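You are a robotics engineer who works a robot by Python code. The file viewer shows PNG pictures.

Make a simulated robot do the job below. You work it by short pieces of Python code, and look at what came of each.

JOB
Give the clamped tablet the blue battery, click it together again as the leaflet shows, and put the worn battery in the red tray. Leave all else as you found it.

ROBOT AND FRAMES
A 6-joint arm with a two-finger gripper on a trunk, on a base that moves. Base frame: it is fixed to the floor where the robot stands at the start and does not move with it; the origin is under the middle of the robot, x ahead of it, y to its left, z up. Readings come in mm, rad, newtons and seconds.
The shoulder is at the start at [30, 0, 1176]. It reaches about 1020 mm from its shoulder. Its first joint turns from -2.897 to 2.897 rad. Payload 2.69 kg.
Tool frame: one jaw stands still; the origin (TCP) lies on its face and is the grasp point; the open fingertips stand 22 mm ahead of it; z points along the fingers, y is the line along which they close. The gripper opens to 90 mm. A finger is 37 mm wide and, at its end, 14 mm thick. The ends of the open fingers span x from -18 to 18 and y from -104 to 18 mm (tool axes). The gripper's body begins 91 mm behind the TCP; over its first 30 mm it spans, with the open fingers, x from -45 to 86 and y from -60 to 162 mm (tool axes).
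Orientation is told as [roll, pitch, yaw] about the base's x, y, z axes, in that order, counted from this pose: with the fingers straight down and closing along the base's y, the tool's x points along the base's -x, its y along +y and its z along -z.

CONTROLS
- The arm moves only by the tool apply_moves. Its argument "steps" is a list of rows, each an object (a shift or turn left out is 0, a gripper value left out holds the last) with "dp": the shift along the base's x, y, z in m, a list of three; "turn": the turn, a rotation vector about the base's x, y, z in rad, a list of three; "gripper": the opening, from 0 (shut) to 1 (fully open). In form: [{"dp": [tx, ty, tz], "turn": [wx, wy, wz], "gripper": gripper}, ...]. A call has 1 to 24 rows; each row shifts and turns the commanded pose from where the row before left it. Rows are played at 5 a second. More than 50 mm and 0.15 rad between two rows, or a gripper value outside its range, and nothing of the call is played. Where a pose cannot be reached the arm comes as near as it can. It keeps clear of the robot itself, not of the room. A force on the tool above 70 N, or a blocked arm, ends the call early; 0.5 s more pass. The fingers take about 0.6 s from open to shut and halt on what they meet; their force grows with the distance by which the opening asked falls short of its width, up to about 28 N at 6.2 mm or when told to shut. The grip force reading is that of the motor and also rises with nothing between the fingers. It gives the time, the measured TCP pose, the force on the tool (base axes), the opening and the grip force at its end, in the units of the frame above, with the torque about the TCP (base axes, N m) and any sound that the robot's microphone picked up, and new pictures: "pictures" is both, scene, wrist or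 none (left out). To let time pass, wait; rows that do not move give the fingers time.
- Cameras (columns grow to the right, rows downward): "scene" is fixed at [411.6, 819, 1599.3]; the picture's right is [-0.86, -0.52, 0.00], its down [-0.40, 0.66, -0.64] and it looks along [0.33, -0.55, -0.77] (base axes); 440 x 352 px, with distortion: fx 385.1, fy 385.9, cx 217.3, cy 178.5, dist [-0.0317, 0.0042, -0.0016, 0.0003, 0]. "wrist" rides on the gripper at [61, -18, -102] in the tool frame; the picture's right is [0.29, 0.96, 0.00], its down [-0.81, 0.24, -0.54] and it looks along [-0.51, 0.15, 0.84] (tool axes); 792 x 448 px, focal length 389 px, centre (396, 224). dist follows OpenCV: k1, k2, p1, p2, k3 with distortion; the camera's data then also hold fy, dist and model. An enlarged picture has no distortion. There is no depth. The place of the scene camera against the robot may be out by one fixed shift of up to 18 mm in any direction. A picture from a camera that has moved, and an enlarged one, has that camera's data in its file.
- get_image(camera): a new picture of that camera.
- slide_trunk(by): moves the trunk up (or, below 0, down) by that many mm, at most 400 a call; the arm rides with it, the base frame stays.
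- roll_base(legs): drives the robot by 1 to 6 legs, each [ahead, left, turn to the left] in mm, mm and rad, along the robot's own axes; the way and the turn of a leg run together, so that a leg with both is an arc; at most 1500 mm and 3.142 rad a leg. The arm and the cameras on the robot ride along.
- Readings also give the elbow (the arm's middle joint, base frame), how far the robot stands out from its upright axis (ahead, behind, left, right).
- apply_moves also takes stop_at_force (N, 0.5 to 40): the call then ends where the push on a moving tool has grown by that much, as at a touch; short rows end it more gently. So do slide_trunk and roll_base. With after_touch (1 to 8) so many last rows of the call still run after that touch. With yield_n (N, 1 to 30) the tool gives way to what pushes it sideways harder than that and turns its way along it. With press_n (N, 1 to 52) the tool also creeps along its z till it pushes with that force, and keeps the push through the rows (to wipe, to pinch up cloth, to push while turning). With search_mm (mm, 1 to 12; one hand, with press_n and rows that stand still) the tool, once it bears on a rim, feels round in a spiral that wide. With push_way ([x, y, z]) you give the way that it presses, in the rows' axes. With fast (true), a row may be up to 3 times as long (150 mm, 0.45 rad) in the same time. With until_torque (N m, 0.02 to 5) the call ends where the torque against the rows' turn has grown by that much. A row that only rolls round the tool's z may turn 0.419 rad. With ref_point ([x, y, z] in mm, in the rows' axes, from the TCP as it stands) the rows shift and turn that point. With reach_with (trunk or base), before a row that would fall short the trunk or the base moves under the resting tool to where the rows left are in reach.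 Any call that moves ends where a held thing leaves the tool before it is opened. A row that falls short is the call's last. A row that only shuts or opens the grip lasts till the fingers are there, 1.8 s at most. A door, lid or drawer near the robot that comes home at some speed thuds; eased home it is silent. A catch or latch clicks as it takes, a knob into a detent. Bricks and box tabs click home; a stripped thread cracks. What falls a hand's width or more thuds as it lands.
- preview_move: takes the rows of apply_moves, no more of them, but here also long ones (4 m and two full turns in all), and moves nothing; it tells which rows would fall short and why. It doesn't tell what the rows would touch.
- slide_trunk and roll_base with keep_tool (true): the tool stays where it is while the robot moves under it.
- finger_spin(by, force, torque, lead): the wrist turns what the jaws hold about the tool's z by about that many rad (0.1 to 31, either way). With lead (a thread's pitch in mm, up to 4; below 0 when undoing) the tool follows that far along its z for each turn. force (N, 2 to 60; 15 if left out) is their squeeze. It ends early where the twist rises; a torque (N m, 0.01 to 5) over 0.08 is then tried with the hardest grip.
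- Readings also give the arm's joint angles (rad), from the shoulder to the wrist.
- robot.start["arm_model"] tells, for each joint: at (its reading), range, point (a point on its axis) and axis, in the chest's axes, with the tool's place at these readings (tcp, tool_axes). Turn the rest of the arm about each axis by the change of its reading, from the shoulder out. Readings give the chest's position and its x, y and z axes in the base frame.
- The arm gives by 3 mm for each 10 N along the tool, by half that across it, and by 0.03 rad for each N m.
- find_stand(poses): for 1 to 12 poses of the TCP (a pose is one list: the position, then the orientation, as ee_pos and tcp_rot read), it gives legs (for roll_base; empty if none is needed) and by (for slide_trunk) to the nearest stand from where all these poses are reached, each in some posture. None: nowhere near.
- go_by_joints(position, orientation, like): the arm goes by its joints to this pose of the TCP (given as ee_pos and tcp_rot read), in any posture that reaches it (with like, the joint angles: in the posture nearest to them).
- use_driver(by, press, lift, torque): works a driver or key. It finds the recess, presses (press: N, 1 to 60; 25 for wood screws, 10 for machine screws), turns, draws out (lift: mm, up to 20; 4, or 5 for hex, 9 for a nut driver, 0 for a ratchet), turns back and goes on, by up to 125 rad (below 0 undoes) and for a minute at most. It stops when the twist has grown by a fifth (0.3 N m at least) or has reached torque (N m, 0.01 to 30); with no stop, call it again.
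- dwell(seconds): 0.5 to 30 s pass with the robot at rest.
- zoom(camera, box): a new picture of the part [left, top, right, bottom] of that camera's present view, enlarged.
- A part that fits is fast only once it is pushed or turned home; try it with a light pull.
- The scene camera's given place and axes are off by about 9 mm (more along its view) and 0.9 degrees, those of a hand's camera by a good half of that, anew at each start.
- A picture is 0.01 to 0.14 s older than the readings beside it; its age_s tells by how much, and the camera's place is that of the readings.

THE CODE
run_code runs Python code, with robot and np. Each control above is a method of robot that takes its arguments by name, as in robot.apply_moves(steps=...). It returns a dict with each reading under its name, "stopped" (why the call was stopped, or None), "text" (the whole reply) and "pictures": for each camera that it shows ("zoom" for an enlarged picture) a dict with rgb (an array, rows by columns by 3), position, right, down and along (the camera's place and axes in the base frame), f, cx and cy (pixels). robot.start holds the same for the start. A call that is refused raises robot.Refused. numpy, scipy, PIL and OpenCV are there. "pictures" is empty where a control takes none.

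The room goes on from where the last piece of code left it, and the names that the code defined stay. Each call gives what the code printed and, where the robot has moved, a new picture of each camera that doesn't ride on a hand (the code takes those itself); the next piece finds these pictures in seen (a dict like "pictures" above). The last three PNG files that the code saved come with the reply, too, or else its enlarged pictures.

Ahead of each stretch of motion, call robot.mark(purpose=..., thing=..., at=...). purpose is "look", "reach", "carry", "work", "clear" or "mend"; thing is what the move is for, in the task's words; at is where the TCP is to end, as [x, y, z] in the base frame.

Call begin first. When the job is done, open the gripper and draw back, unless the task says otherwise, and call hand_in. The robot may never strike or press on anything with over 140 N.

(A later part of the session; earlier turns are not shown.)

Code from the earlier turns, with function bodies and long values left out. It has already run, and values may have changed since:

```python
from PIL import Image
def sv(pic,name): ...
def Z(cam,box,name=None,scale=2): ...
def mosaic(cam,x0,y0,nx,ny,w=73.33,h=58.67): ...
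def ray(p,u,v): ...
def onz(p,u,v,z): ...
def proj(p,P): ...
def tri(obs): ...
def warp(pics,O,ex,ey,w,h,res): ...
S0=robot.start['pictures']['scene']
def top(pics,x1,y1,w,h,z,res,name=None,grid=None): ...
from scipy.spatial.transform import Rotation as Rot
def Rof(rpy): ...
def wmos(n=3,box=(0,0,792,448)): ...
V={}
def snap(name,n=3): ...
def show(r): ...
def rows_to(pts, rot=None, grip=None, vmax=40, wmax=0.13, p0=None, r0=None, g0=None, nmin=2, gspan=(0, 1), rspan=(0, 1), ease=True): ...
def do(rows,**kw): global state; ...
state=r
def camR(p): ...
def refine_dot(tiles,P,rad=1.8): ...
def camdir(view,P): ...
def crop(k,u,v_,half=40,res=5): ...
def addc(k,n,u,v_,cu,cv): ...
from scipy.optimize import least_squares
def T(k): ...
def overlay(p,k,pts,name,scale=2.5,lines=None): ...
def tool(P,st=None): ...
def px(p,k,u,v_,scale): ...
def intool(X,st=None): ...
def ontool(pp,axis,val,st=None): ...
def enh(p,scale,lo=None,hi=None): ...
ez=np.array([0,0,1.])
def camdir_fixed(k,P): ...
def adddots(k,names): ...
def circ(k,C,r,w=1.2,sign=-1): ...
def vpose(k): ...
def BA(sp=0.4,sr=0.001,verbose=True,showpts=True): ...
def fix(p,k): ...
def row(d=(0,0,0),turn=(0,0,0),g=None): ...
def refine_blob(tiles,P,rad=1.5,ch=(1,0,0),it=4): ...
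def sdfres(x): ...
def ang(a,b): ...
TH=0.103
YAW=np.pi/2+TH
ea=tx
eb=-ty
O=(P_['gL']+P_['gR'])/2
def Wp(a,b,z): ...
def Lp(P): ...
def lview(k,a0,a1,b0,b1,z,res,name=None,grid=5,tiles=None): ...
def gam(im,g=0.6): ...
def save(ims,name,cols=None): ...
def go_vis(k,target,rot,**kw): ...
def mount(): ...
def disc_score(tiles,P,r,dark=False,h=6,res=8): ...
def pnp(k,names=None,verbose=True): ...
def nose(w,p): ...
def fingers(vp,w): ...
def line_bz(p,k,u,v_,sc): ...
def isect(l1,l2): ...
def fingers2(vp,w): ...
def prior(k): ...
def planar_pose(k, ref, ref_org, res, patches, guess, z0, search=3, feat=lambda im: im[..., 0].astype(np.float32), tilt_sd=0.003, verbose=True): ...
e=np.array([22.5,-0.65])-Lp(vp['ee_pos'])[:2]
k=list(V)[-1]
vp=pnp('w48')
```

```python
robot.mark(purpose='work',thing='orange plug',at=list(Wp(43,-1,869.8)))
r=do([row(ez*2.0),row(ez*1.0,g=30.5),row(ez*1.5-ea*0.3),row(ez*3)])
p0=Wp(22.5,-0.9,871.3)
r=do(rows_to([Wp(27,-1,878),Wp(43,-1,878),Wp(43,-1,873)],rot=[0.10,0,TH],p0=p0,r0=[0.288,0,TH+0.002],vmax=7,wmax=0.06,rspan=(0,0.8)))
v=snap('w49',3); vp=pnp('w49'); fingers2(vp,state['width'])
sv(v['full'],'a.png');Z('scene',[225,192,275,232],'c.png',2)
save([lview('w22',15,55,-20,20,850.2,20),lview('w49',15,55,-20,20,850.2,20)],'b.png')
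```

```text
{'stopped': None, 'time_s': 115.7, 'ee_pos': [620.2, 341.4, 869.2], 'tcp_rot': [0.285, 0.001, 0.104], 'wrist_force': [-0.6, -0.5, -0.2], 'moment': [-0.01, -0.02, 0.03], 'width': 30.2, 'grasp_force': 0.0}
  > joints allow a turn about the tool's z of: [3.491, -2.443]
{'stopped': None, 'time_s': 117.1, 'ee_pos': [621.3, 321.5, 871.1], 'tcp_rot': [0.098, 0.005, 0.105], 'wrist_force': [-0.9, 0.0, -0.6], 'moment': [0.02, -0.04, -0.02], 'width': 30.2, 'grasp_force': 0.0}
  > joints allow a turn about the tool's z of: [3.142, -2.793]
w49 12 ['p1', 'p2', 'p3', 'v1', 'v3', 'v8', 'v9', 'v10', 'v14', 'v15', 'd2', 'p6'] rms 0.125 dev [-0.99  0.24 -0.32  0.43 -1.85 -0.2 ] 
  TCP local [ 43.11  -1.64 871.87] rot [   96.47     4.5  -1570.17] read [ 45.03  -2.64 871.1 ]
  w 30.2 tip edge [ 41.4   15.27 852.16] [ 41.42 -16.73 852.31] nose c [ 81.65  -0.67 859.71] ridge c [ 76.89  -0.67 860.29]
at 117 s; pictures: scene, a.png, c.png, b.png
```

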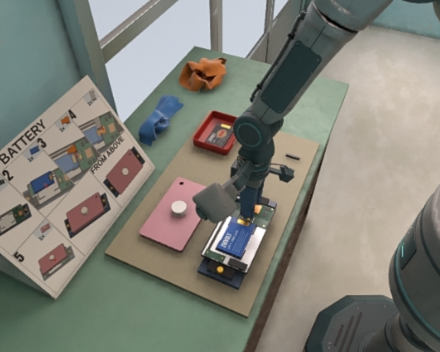

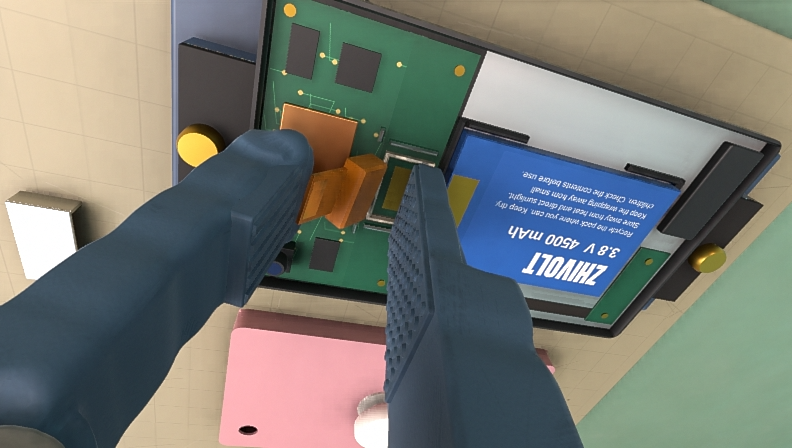

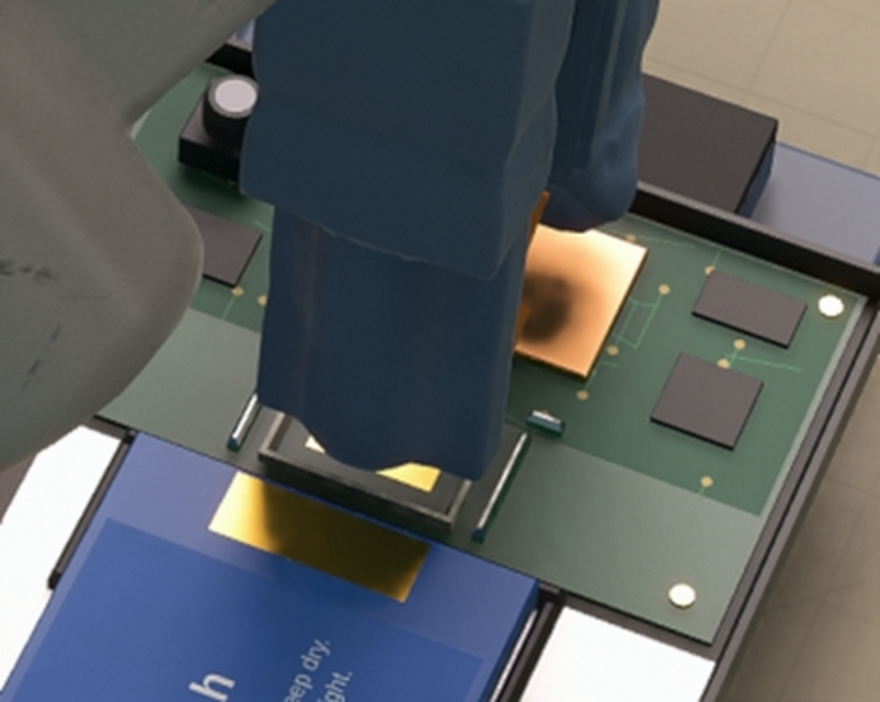

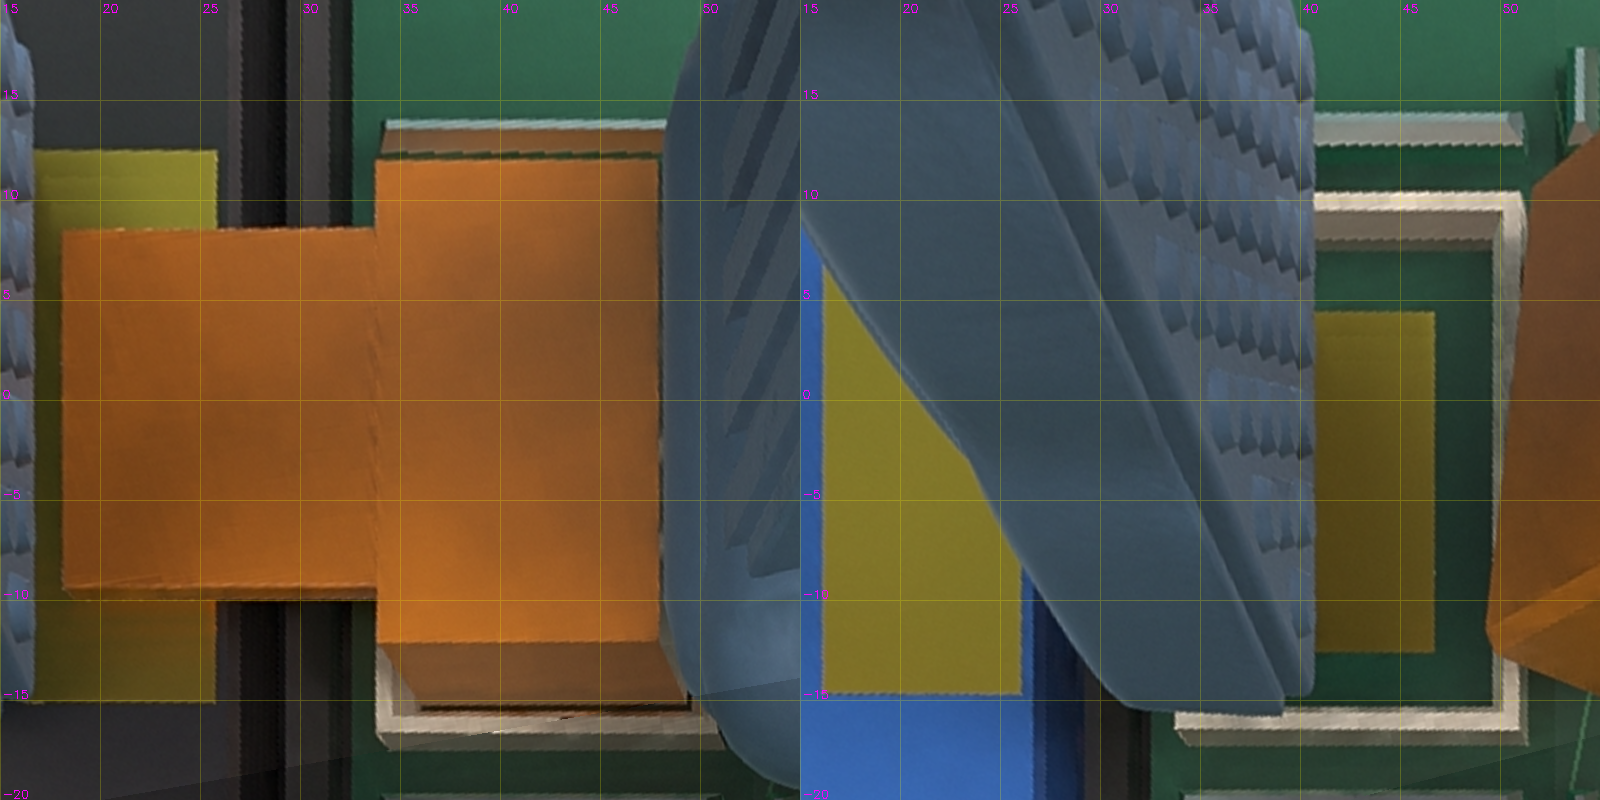

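```python
zw49=Z('wrist',[260,125,440,250],'a.png',2)
zs49=Z('scene',[240,197,265,217]); Image.fromarray(enh(zs49,2.5,10,200)).save('c.png')
print(Lp(fix(zw49,'w49')['position']))
```

```text
[ 73.81 -64.24 969.94]
at 117 s; pictures: a.png, c.png
```

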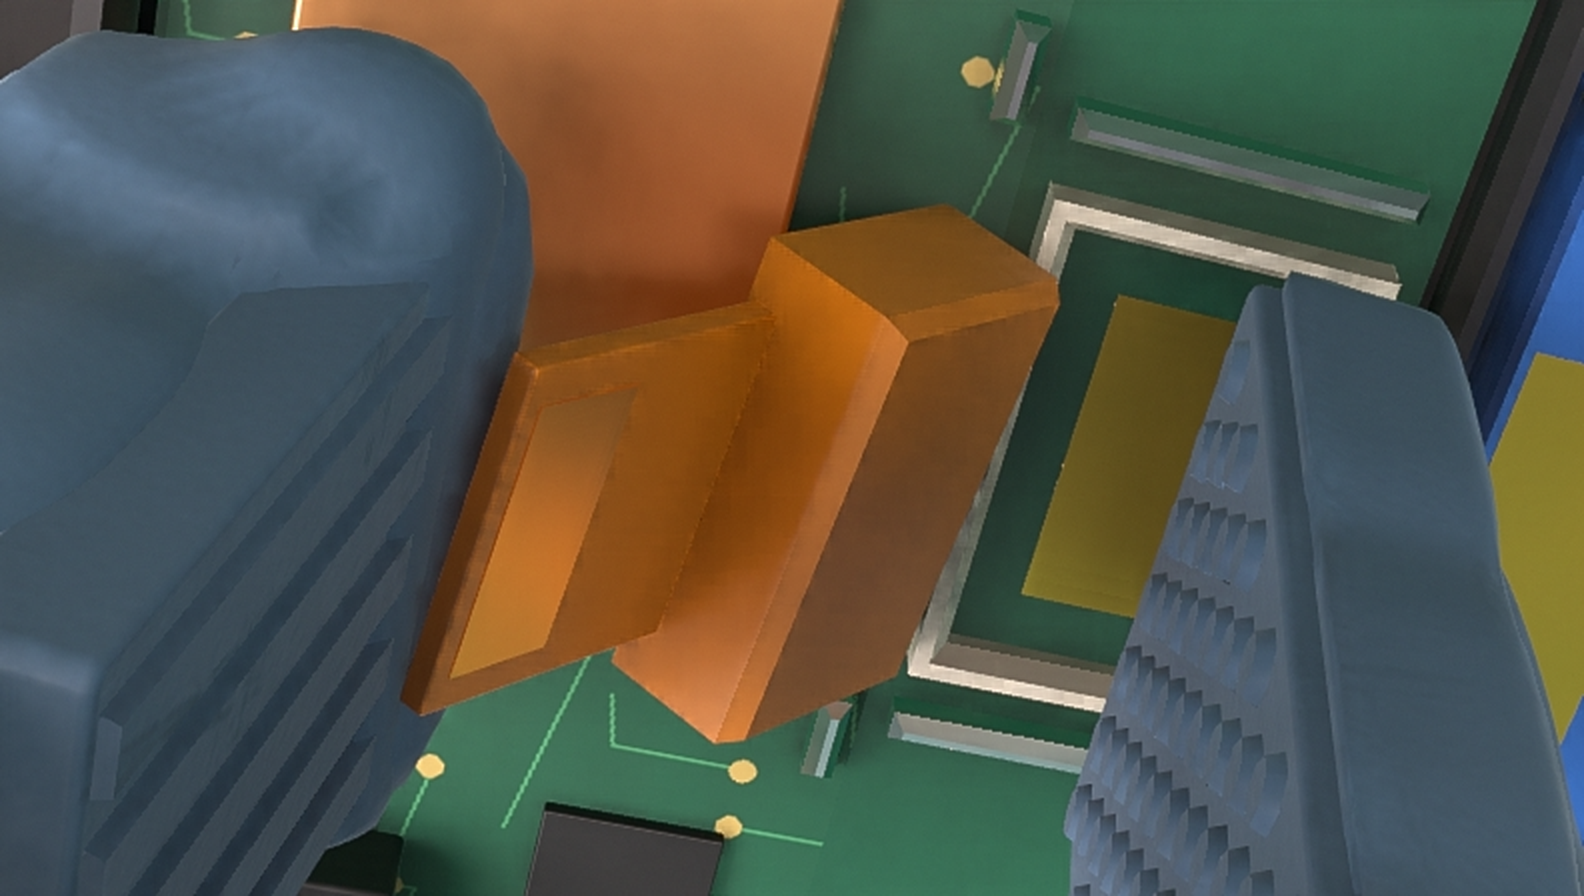

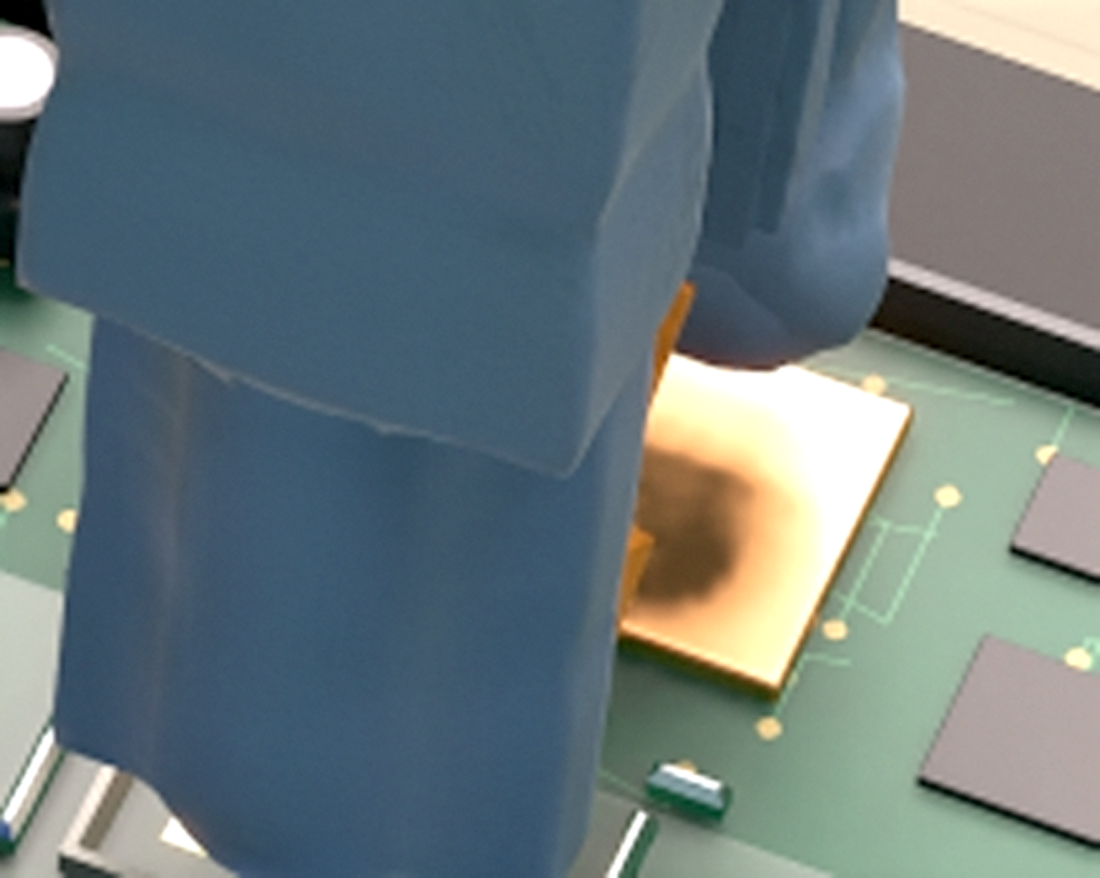

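```python
def fitplug(obs,x0):
    def W(x,M): 
        L=Rot.from_euler('xyz',x[3:6]).apply(np.array(M,float))+x[:3]; return O+L[...,0:1]*ea+L[...,1:2]*eb+L[...,2:3]*ez
    def rs(x): return np.concatenate([(proj(pp[0],W(x,M))-pp[1:])/pp[0]['f']*np.linalg.norm(W(x,M)-pp[0]['position']) for M,pp in obs])
    s=least_squares(rs,x0); print('pose',s.x[:3],np.degrees(s.x[3:6]),'res',s.fun); return s.x,(lambda M:Lp(W(s.x,M)))
ob=[(M,px(zw49,'w49',*uv,2)) for M,uv in [((-7,-12,8),(775,237)),((7,-12,8),(948,205)),((7,-12,1.2),(1056,280)),((-7,-12,1.2),(888,317)),((-7,12,8),(613,663)),((-7,12,1.2),(718,743)),((-23,-9,7.5),(517,352)),((-23,9,7.5),(402,697))]]
ob+=[((-23,-9,7.5),px(zs49,'s',694,285,2.5)),((-7,-12,8),px(zs49,'s',653,538,2.5))]
xp,Wf=fitplug(ob,[55,3,850,0,2.1,0])
for n,M in dict(top_end=[(7,-12,8),(7,12,8)],bot_end=[(7,-12,1.2),(7,12,1.2)],tip=[(-23,-9,7.5),(-23,9,7.5)],sh=[(-7,-12,8),(-7,12,8)],botsh=[(-7,0,0)],com=[(-1.7,0,4.3)]).items(): print(n,Wf(M))
```

```text
pose [ 53.86   0.46 852.77] [ -0.09 129.79  -6.03] res [-0.04  0.09  0.11  0.07 -0.04 -0.09 -0.1   0.03  0.12 -0.03 -0.15 -0.09 -0.02  0.07 -0.02  0.19  0.16  0.17  0.03  0.04]
top_end [[ 54.27 -11.64 842.26]
 [ 56.76  12.23 842.28]]
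bot_end [[ 49.07 -11.1  846.61]
 [ 51.56  12.77 846.63]]
tip [[ 73.29 -10.63 865.63]
 [ 75.16   7.27 865.65]]
sh [[ 63.18 -12.58 853.02]
 [ 65.67  11.29 853.04]]
botsh [[ 58.31  -0.01 858.15]]
com [[ 58.22   0.   851.32]]
at 117 s; pictures: none, as the robot has not moved
```

```python
robot.mark(purpose='mend',thing='orange plug',at=list(Wp(17,-1.3,872)))
r=do([row(-ea*1.5+eb*0.4)]+[row(-ea*2.3)]*7,stop_at_force=4)
v=snap('w50',3); vp=pnp('w50'); fingers2(vp,state['width'])
zw50=Z('wrist',[250,125,450,275],'a.png',2);Z('scene',[225,192,275,232],'c.png',2);
```

```text
{'stopped': None, 'time_s': 119.7, 'ee_pos': [621.1, 338.0, 870.3], 'tcp_rot': [0.098, 0.005, 0.105], 'wrist_force': [0.0, 0.4, -0.6], 'moment': [0.01, 0.02, -0.01], 'width': 30.2, 'grasp_force': 0.0}
  > joints allow a turn about the tool's z of: [3.142, -2.793]
w50 10 ['p1', 'p2', 'p3', 'v8', 'v9', 'v14', 'v15', 'd16', 'd3', 'p6'] rms 0.141 dev [-0.6   0.48 -0.02  0.42 -1.38  0.77] 
  TCP local [ 26.37  -0.71 871.3 ] rot [   97.56     5.73 -1570.56] read [ 28.59  -1.14 870.3 ]
  w 30.2 tip edge [ 24.65  16.18 851.58] [ 24.66 -15.82 851.76] nose c [ 64.91   0.23 859.1 ] ridge c [ 60.14   0.23 859.69]
at 120 s; pictures: scene, a.png, c.png
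```

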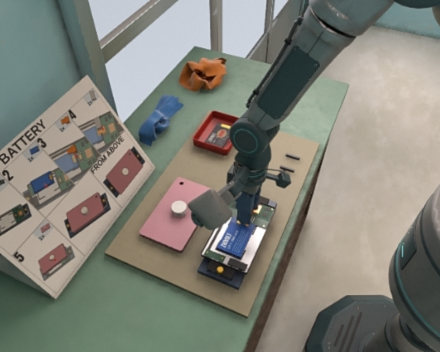

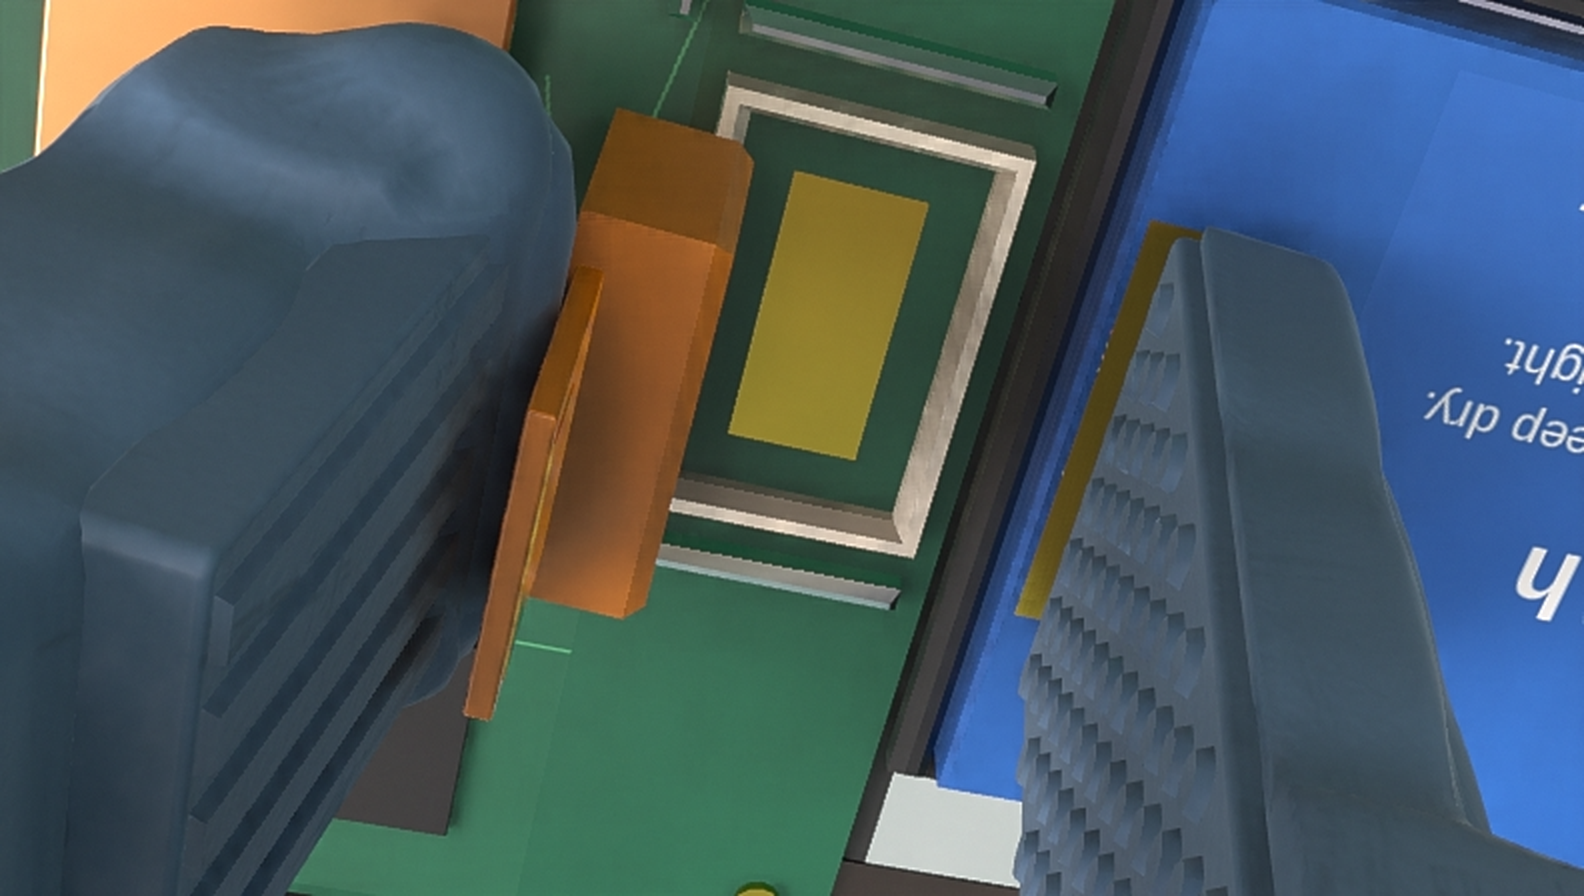

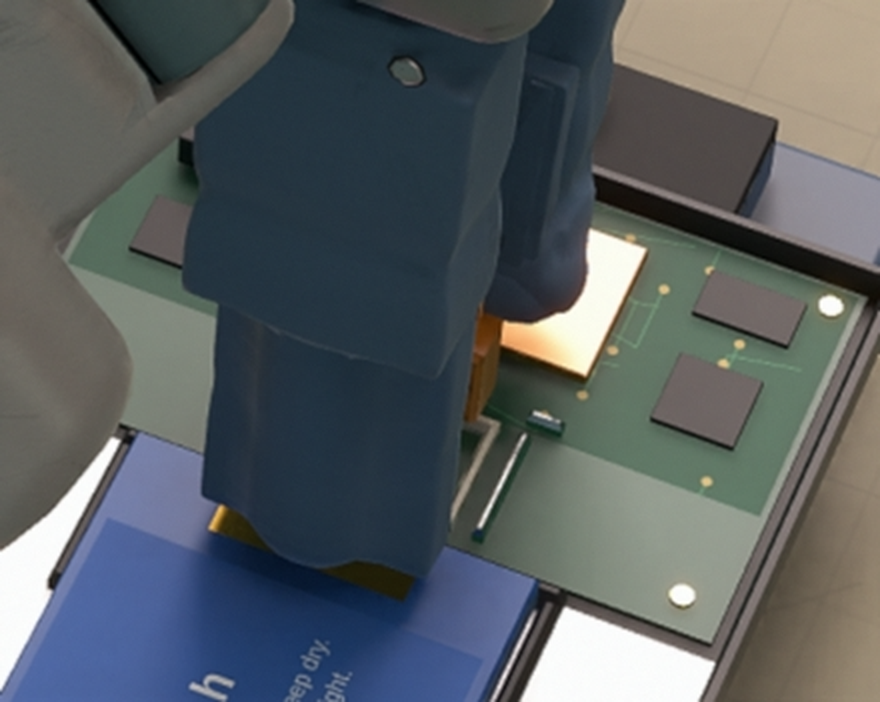

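```python
ob=[(M,px(zw50,'w50',*uv,2)) for M,uv in [((-7,-12,8),(581,210)),((7,-12,8),(619,108)),((7,-12,1.2),(738,141)),((-7,-12,1.2),(716,244)),((-7,12,1.2),(622,619)),((-23,-9,7.5),(530,411)),((-23,9,7.5),(464,716))]]
xp,Wf=fitplug(ob,[48,0,851,0,1.5,0])
for n,M in dict(top_end=[(7,-12,8),(7,12,8)],bot_end=[(7,-12,1.2),(7,12,1.2)],tip=[(-23,-9,7.5),(-23,9,7.5)]).items(): print(n,Wf(M))
r=do([row(-ea*1.7)]*7+[row(),row()],stop_at_force=4)
v=snap('w51',3); vp=pnp('w51'); fingers2(vp,state['width'])
zw51=Z('wrist',[230,110,450,275],'a.png',2);Z('scene',[225,192,275,232],'c.png',2)
save([lview('w22',15,55,-20,20,850.2,20),lview('w51',15,55,-20,20,850.2,20)],'b.png')
```

```text
pose [ 48.03   0.71 852.04] [ 0.12 93.99 -0.39] res [ 0.08 -0.06  0.02  0.02  0.03  0.01 -0.11 -0.   -0.05 -0.04 -0.02 -0.01  0.05  0.07]
top_end [[ 55.42 -11.36 844.5 ]
 [ 55.63  12.64 844.5 ]]
bot_end [[ 48.63 -11.3  844.98]
 [ 48.85  12.7  844.97]]
tip [[ 57.03  -8.37 874.47]
 [ 57.19   9.63 874.46]]
{'stopped': None, 'time_s': 121.7, 'ee_pos': [618.3, 349.5, 871.6], 'tcp_rot': [0.098, 0.005, 0.105], 'wrist_force': [-0.4, -0.6, -0.5], 'moment': [0.04, 0.0, 0.03], 'width': 30.2, 'grasp_force': 0.1}
  > mean force: [-0.19, -0.16, -0.03]
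  > joints allow a turn about the tool's z of: [2.967, -2.967]
w51 10 ['p1', 'p2', 'p3', 'v8', 'v9', 'v14', 'v15', 'd16', 'd3', 'p6'] rms 0.141 dev [-0.25 -0.04 -0.16  0.63 -1.45  0.22] 
  TCP local [ 14.56  -2.04 871.89] rot [   97.84     5.46 -1570.59] read [ 16.87  -2.74 871.6 ]
  w 30.2 tip edge [ 12.83  14.86 852.17] [ 12.84 -17.14 852.35] nose c [ 53.09  -1.09 859.68] ridge c [ 48.32  -1.09 860.26]
at 122 s; pictures: scene, a.png, c.png, b.png
```

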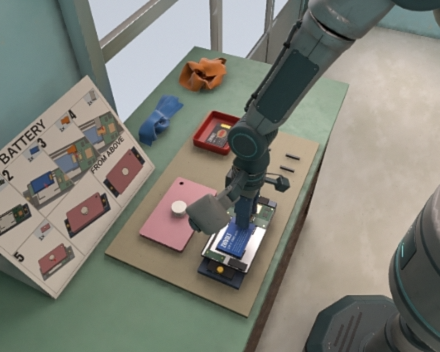

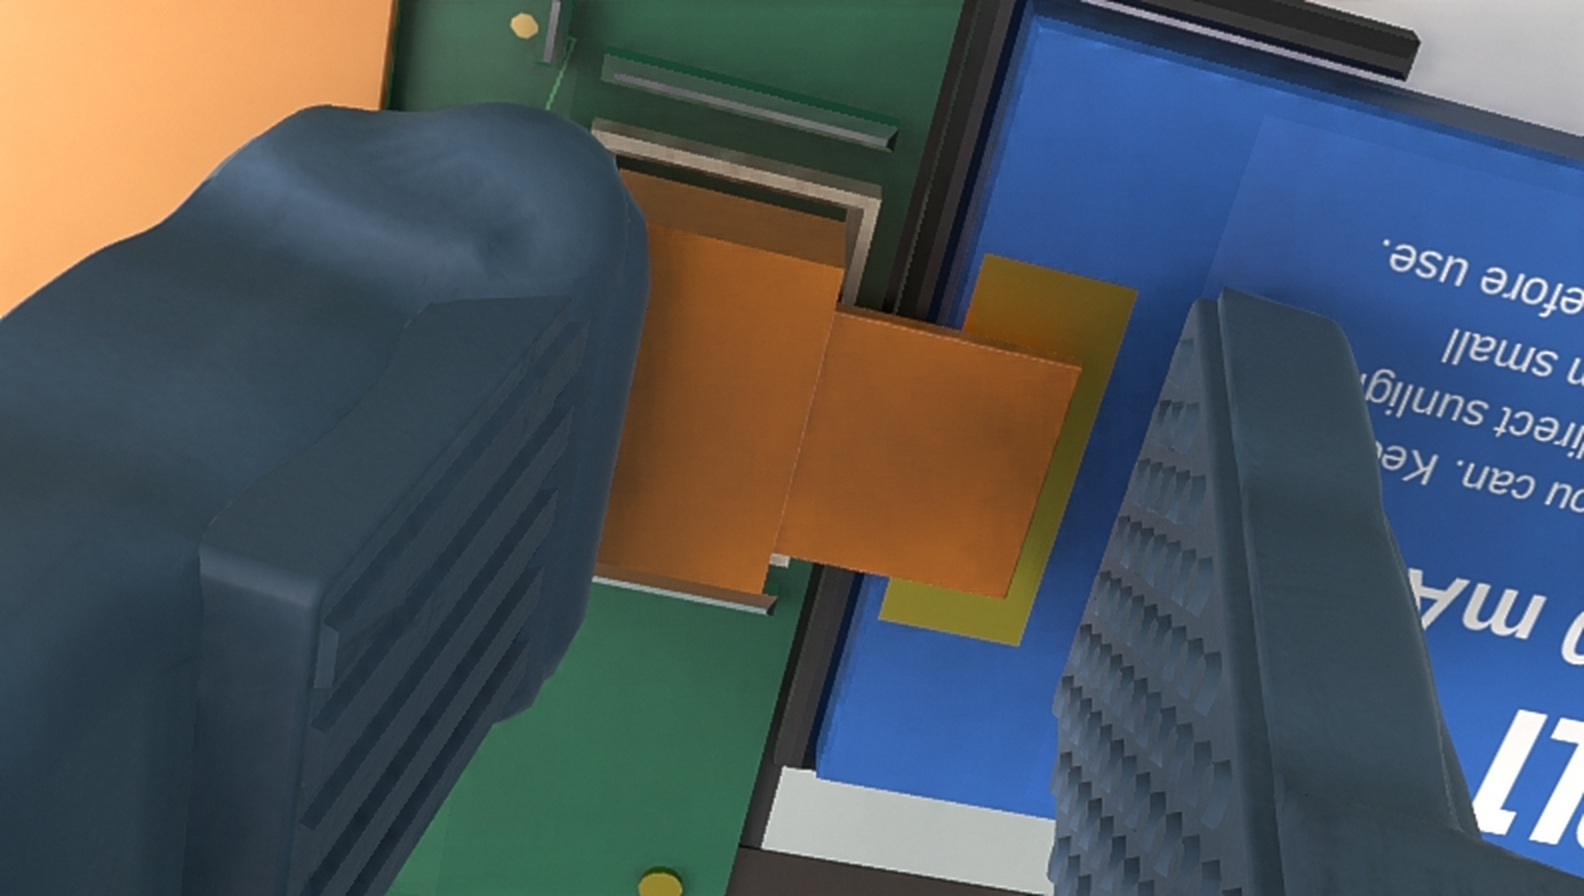

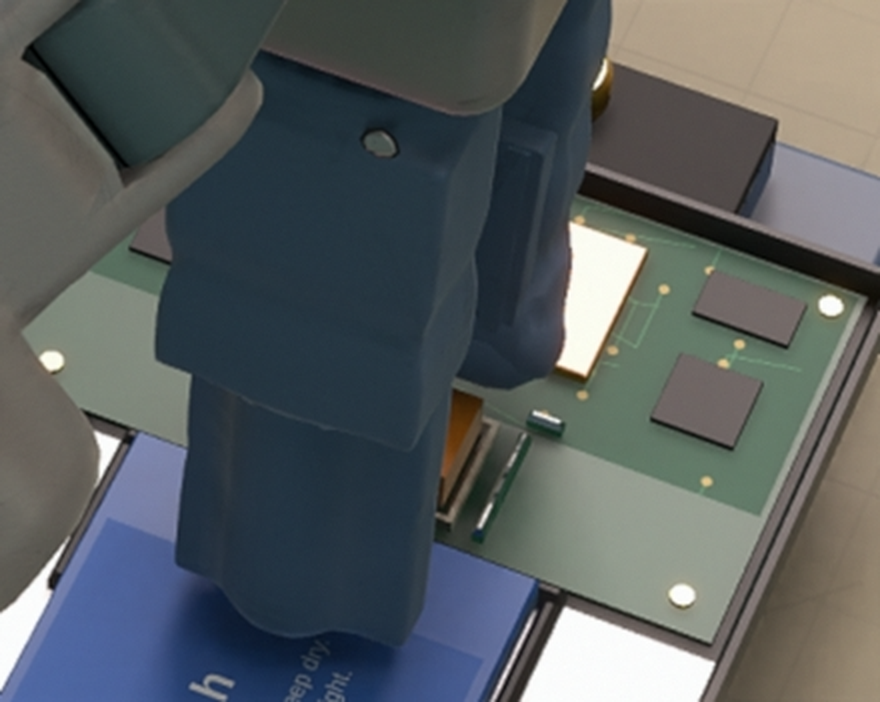

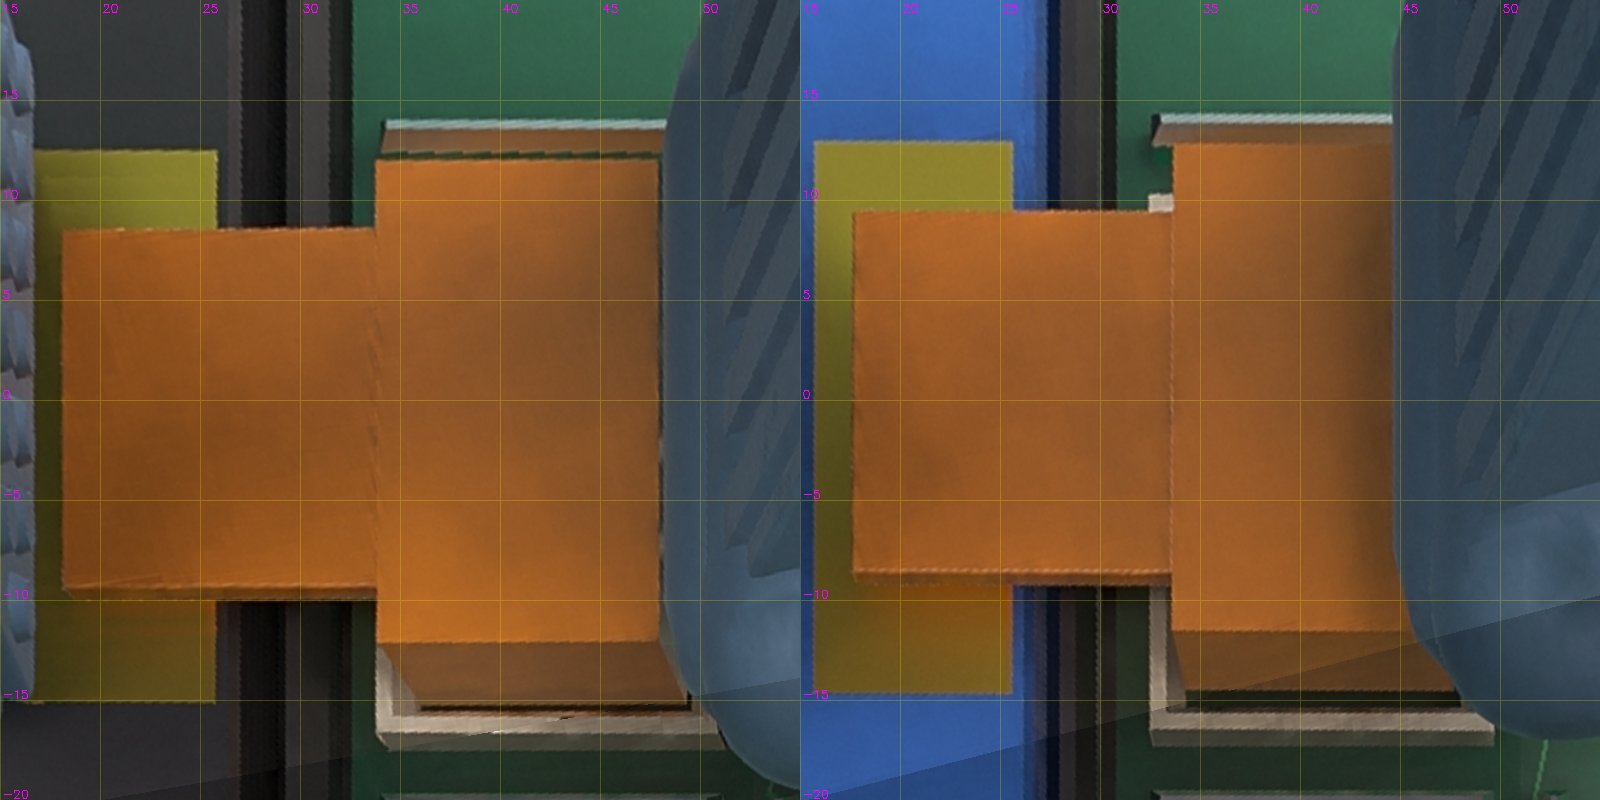

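```python
n=nose(30.2,(-63.7,7)); rot=[0.19,0,TH]
tgt=Wp(41,0,858.5)-Rof(rot)@np.array([-1,n[0],n[1]])
fingers2(dict(ee_pos=tgt,tcp_rot=rot),30.2)
robot.mark(purpose='work',thing='orange plug',at=list(tgt-ez*3))
r=do(go_vis('w51',[tgt],rot,vmax=4,wmax=0.04),stop_at_force=4)
v=snap('w52',3); vp=pnp('w52'); fingers2(vp,state['width'])
nc=Lp(tool([-1,n[0],n[1]],vp))
if abs(nc[0]-41)<2.5:
    d=nc[2]-855.7+3.8
    r=do([row(-ez*d/7)]*7+[row(),row()],stop_at_force=14)
    v=snap('w53',3); vp=pnp('w53'); fingers2(vp,state['width'])
Z('wrist',[230,90,450,255],'a.png',2);Z('scene',[225,192,275,232],'c.png',2);
```

```text
w 30.2 tip edge [  0.23  16.   854.81] [  0.23 -16.   854.81] nose c [ 41.    0.  858.5] ridge c [ 36.31   0.   859.52]
{'stopped': None, 'time_s': 122.8, 'ee_pos': [619.7, 359.9, 873.1], 'tcp_rot': [0.189, -0.003, 0.103], 'wrist_force': [-0.7, 0.5, -0.3], 'moment': [-0.01, 0.03, -0.01], 'width': 30.2, 'grasp_force': 0.0}
  > joints allow a turn about the tool's z of: [3.316, -2.618]
w52 8 ['p1', 'p2', 'p3', 'p4', 'v5', 'v14', 'v15', 'd3'] rms 0.217 dev [-0.94 -0.03  0.54  0.86 -0.57 -1.15] 
  TCP local [  4.09  -0.07 873.38] rot [  188.8     -3.01 -1569.98] read [  6.66  -0.28 873.1 ]
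  w 30.2 tip edge [  0.58  16.99 854.05] [  0.6  -15.01 853.95] nose c [ 41.35   1.01 857.74] ridge c [ 36.66   1.   858.75]
{'stopped': None, 'time_s': 124.8, 'ee_pos': [618.6, 360.8, 871.3], 'tcp_rot': [0.181, -0.001, 0.101], 'wrist_force': [-2.8, -0.7, 8.7], 'moment': [-0.35, 0.04, -0.07], 'width': 29.3, 'grasp_force': 0.1}
  > mean force: [-2.93, -0.79, 9.24]
  > joints allow a turn about the tool's z of: [3.316, -2.618]
  > heard: snap
w53 9 ['p1', 'p2', 'p3', 'p4', 'v5', 'v14', 'v15', 'd3', 'p6'] rms 0.171 dev [-0.93  0.37  1.11  0.46 -0.38 -0.41] 
  TCP local [  4.21  -0.24 870.91] rot [  180.01    -1.08 -1572.09] read [  5.66  -1.28 871.3 ]
  w 29.3 tip edge [  0.9   16.78 851.51] [  0.86 -15.22 851.48] nose c [ 40.73   0.73 855.82] ridge c [ 36.04   0.73 856.84]
at 125 s; pictures: scene, a.png, c.png
```

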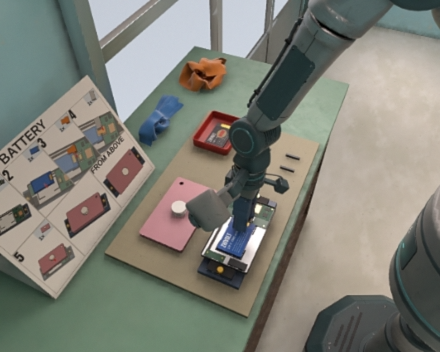

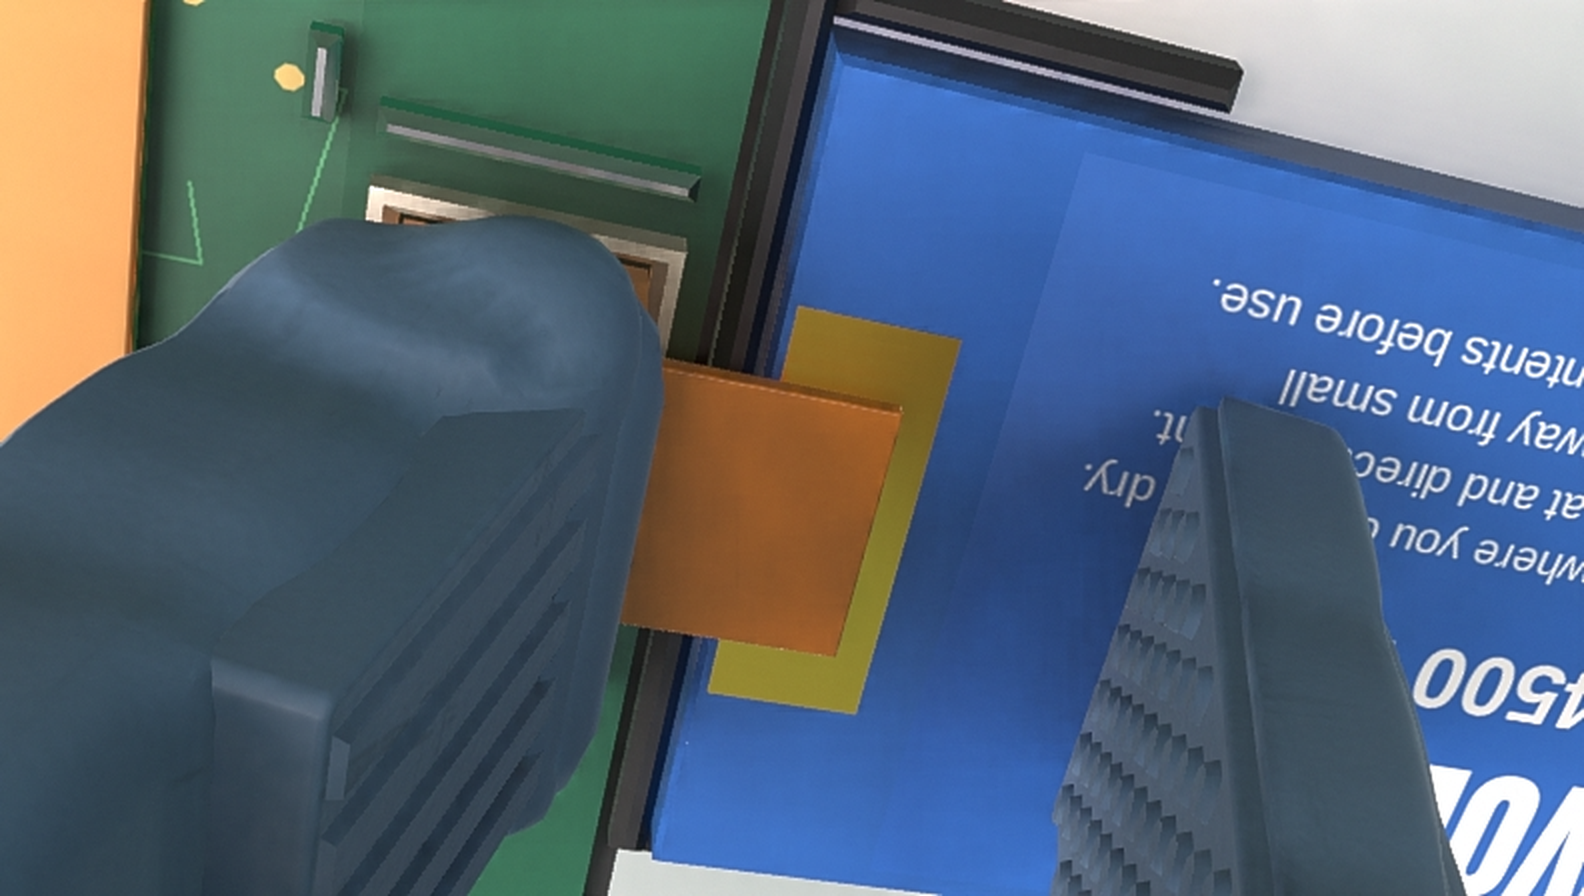

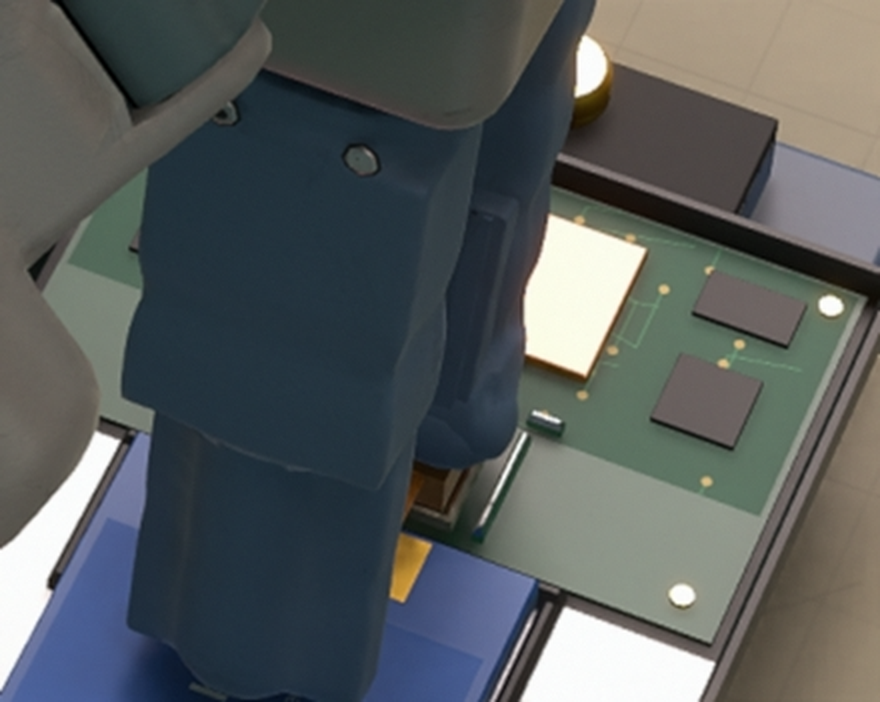

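```python
robot.mark(purpose='clear',thing='orange plug',at=list(vp['ee_pos']+ez*8))
r=do([row(-eb*0.8),row(ez*1.8-eb*0.2),row(ez*2),row(ez*3),row(ez*5)])
v=snap('w54',3); vp=pnp('w54')
save([lview('w22',15,55,-20,20,850.2,15),lview('w54',15,55,-20,20,850.2,15)],'a.png')
if 'pop' not in r['text']:
    PHS=0.12
    robot.mark(purpose='reach',thing='metal shield',at=list(Wp(180.3,49,848)))
    r=do(rows_to([Wp(15,3,898),Wp(180.3,48.8,895),Wp(180.3,48.8,848)],rot=[PHS,0,YAW],grip=45,vmax=30,wmax=0.148,rspan=(0.05,0.85),gspan=(0.05,0.7)))
    v=snap('w55',4); vp=pnp('w55'); fingers2(vp,state['width'])
    lview('w55',150,200,35,105,824,14,'b.png')
    V['s9']=dict(full=S0,tiles=mosaic('scene',190,185,2,3,w=48,h=38))
    save([lview(k,5,65,-35,35,850,11) for k in ['s4','s9']],'c.png')
```

```text
{'stopped': None, 'time_s': 126.2, 'ee_pos': [619.6, 361.0, 879.7], 'tcp_rot': [0.188, -0.003, 0.104], 'wrist_force': [0.6, 0.2, 0.2], 'moment': [-0.02, 0.0, 0.02], 'width': 30.1, 'grasp_force': 0.1}
  > joints allow a turn about the tool's z of: [3.316, -2.618]
w54 9 ['p1', 'p2', 'p3', 'p4', 'v4', 'v5', 'v14', 'v15', 'd3'] rms 0.151 dev [-0.2  -0.29  0.13  0.58 -0.34  0.06] 
  TCP local [  3.12  -0.43 880.05] rot [  187.8     -3.44 -1570.17] read [  5.56  -0.26 879.7 ]
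{'stopped': None, 'time_s': 130.6, 'ee_pos': [684.9, 193.0, 847.9], 'tcp_rot': [0.126, -0.001, 1.674], 'wrist_force': [0.7, 0.2, 0.2], 'moment': [-0.01, 0.0, -0.01], 'width': 46.1, 'grasp_force': 0.0}
  > joints allow a turn about the tool's z of: [4.538, -1.222]
w55 14 ['v1', 'v3', 'v10', 'v11', 'd11', 'd12', 'd13', 'd16', 'd17', 'd19', 'd21', 'd7', 'd3', 'd4'] rms 0.261 dev [ 0.56 -2.19 -0.1  -4.45  1.27 -0.12] 
  TCP local [181.36  47.61 847.4 ] rot [129.15  -4.76   0.75] read [179.38  47.42 847.9 ]
  w 46.1 tip edge [164.26  45.26 827.92] [196.26  45.28 827.77] nose c [180.24 101.62 832.13] ridge c [180.25  96.82 832.02]
at 131 s; pictures: scene, a.png, b.png, c.png
```

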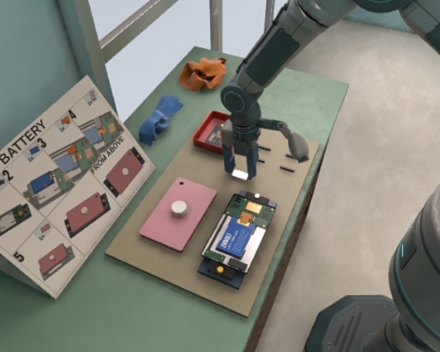

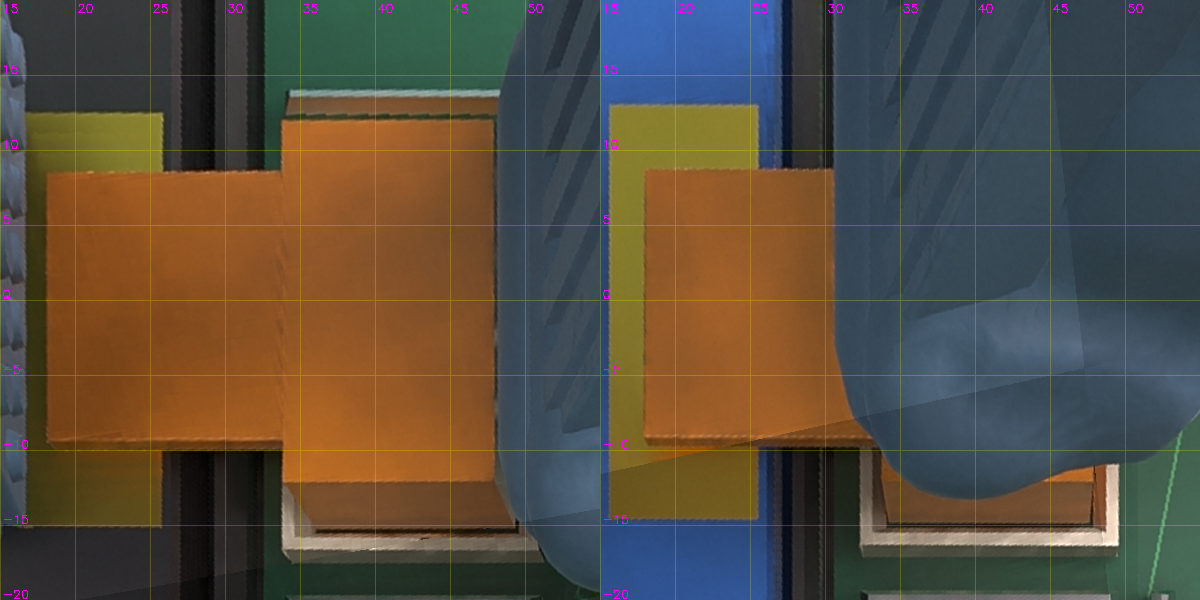

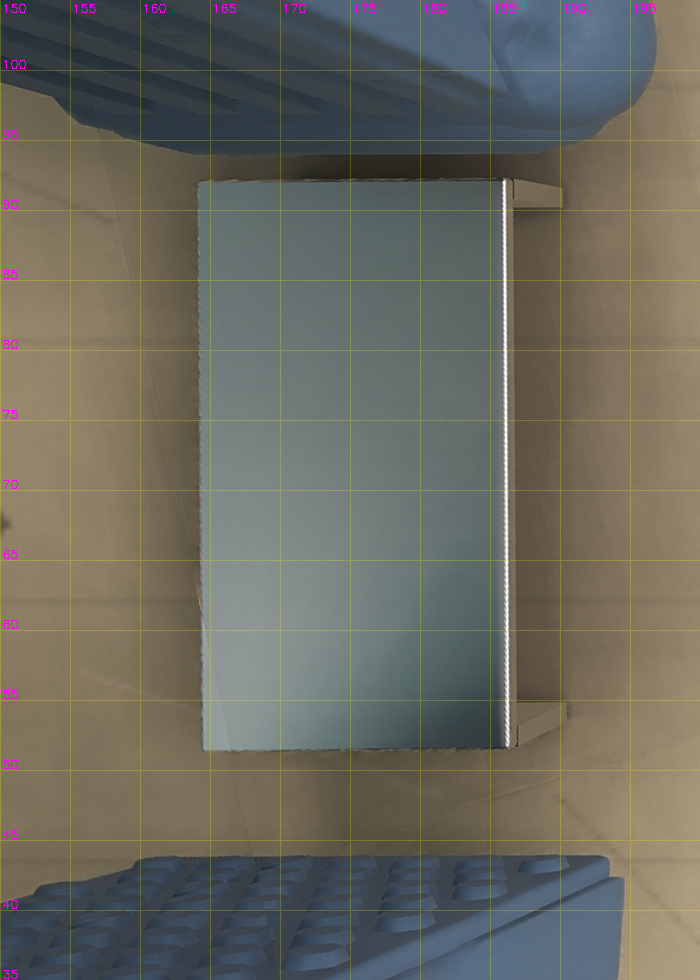

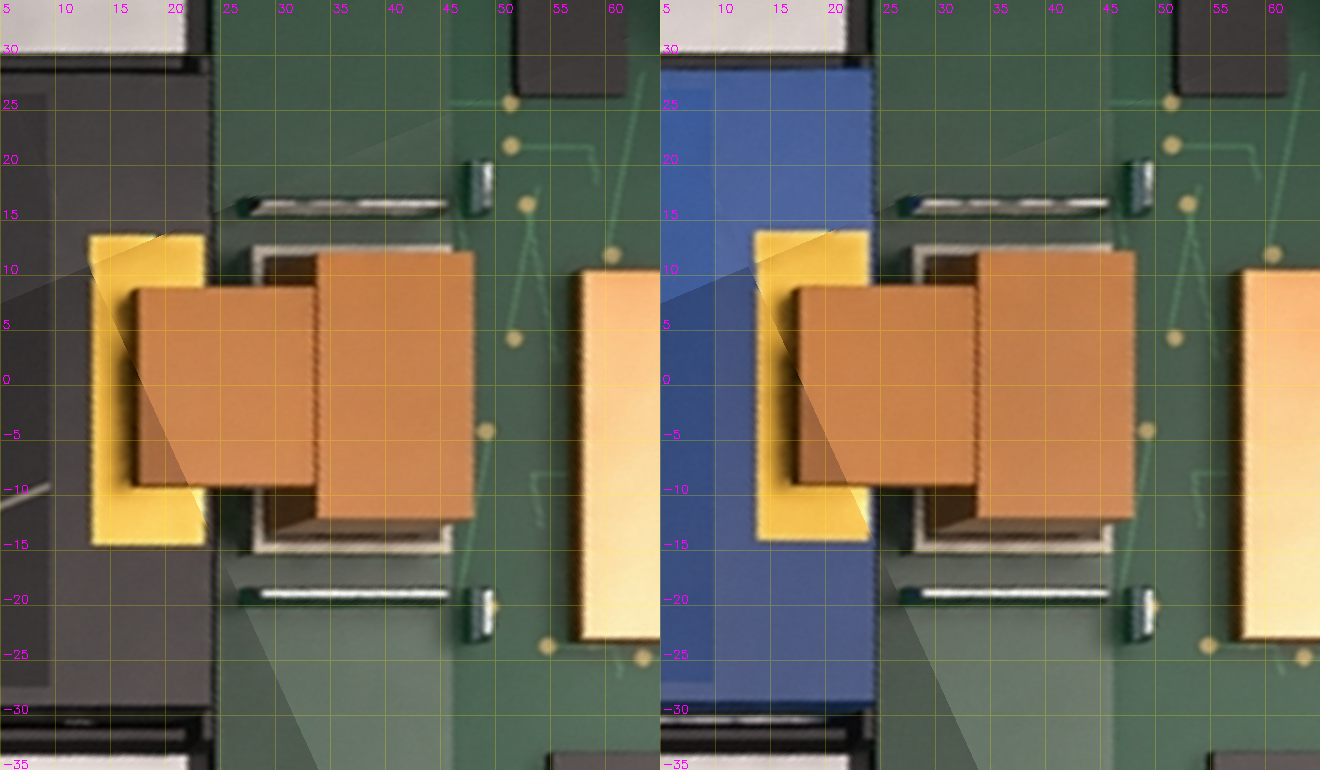

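```python
robot.mark(purpose='reach',thing='metal shield',at=list(Wp(180.6,52.4,837.2)))
r=do([row(-ea*0.4+eb*2.4-ez*1.5,ez*0.004+ea*0.003),row(-ea*0.3+eb*1.7-ez*2.2,ez*0.003),row(eb*0.3-ez*2.8),row(-ez*2.2),row(eb*0.2-ez*1.5,g=42)],stop_at_force=3)
v=snap('w56',3); vp=pnp('w56'); fingers2(vp,state['width']);fingers2(vp,39.5)
lview('w56',150,200,35,105,824,14,'b.png');
```

```text
{'stopped': None, 'time_s': 132.3, 'ee_pos': [689.9, 192.2, 839.2], 'tcp_rot': [0.127, -0.004, 1.684], 'wrist_force': [0.0, -1.1, 0.9], 'moment': [0.0, 0.03, 0.03], 'width': 42.0, 'grasp_force': 0.0}
  > joints allow a turn about the tool's z of: [4.538, -1.222]
w56 10 ['v3', 'd11', 'd12', 'd13', 'd16', 'd17', 'd19', 'd21', 'd3', 'd4'] rms 0.156 dev [-0.75 -1.09 -0.16 -0.42 -0.97 -0.9 ] 
  TCP local [180.72  53.22 837.38] rot [125.32  -4.08  10.39] read [180.69  52.31 839.2 ]
  w 42.0 tip edge [163.66  50.78 817.88] [195.66  51.11 817.75] nose c [179.14 103.15 822.51] ridge c [179.19  98.35 822.6 ]
  w 39.5 tip edge [163.66  50.78 817.88] [195.66  51.11 817.75] nose c [179.17 100.64 822.73] ridge c [179.22  95.85 822.95]
at 132 s; pictures: scene, b.png
```

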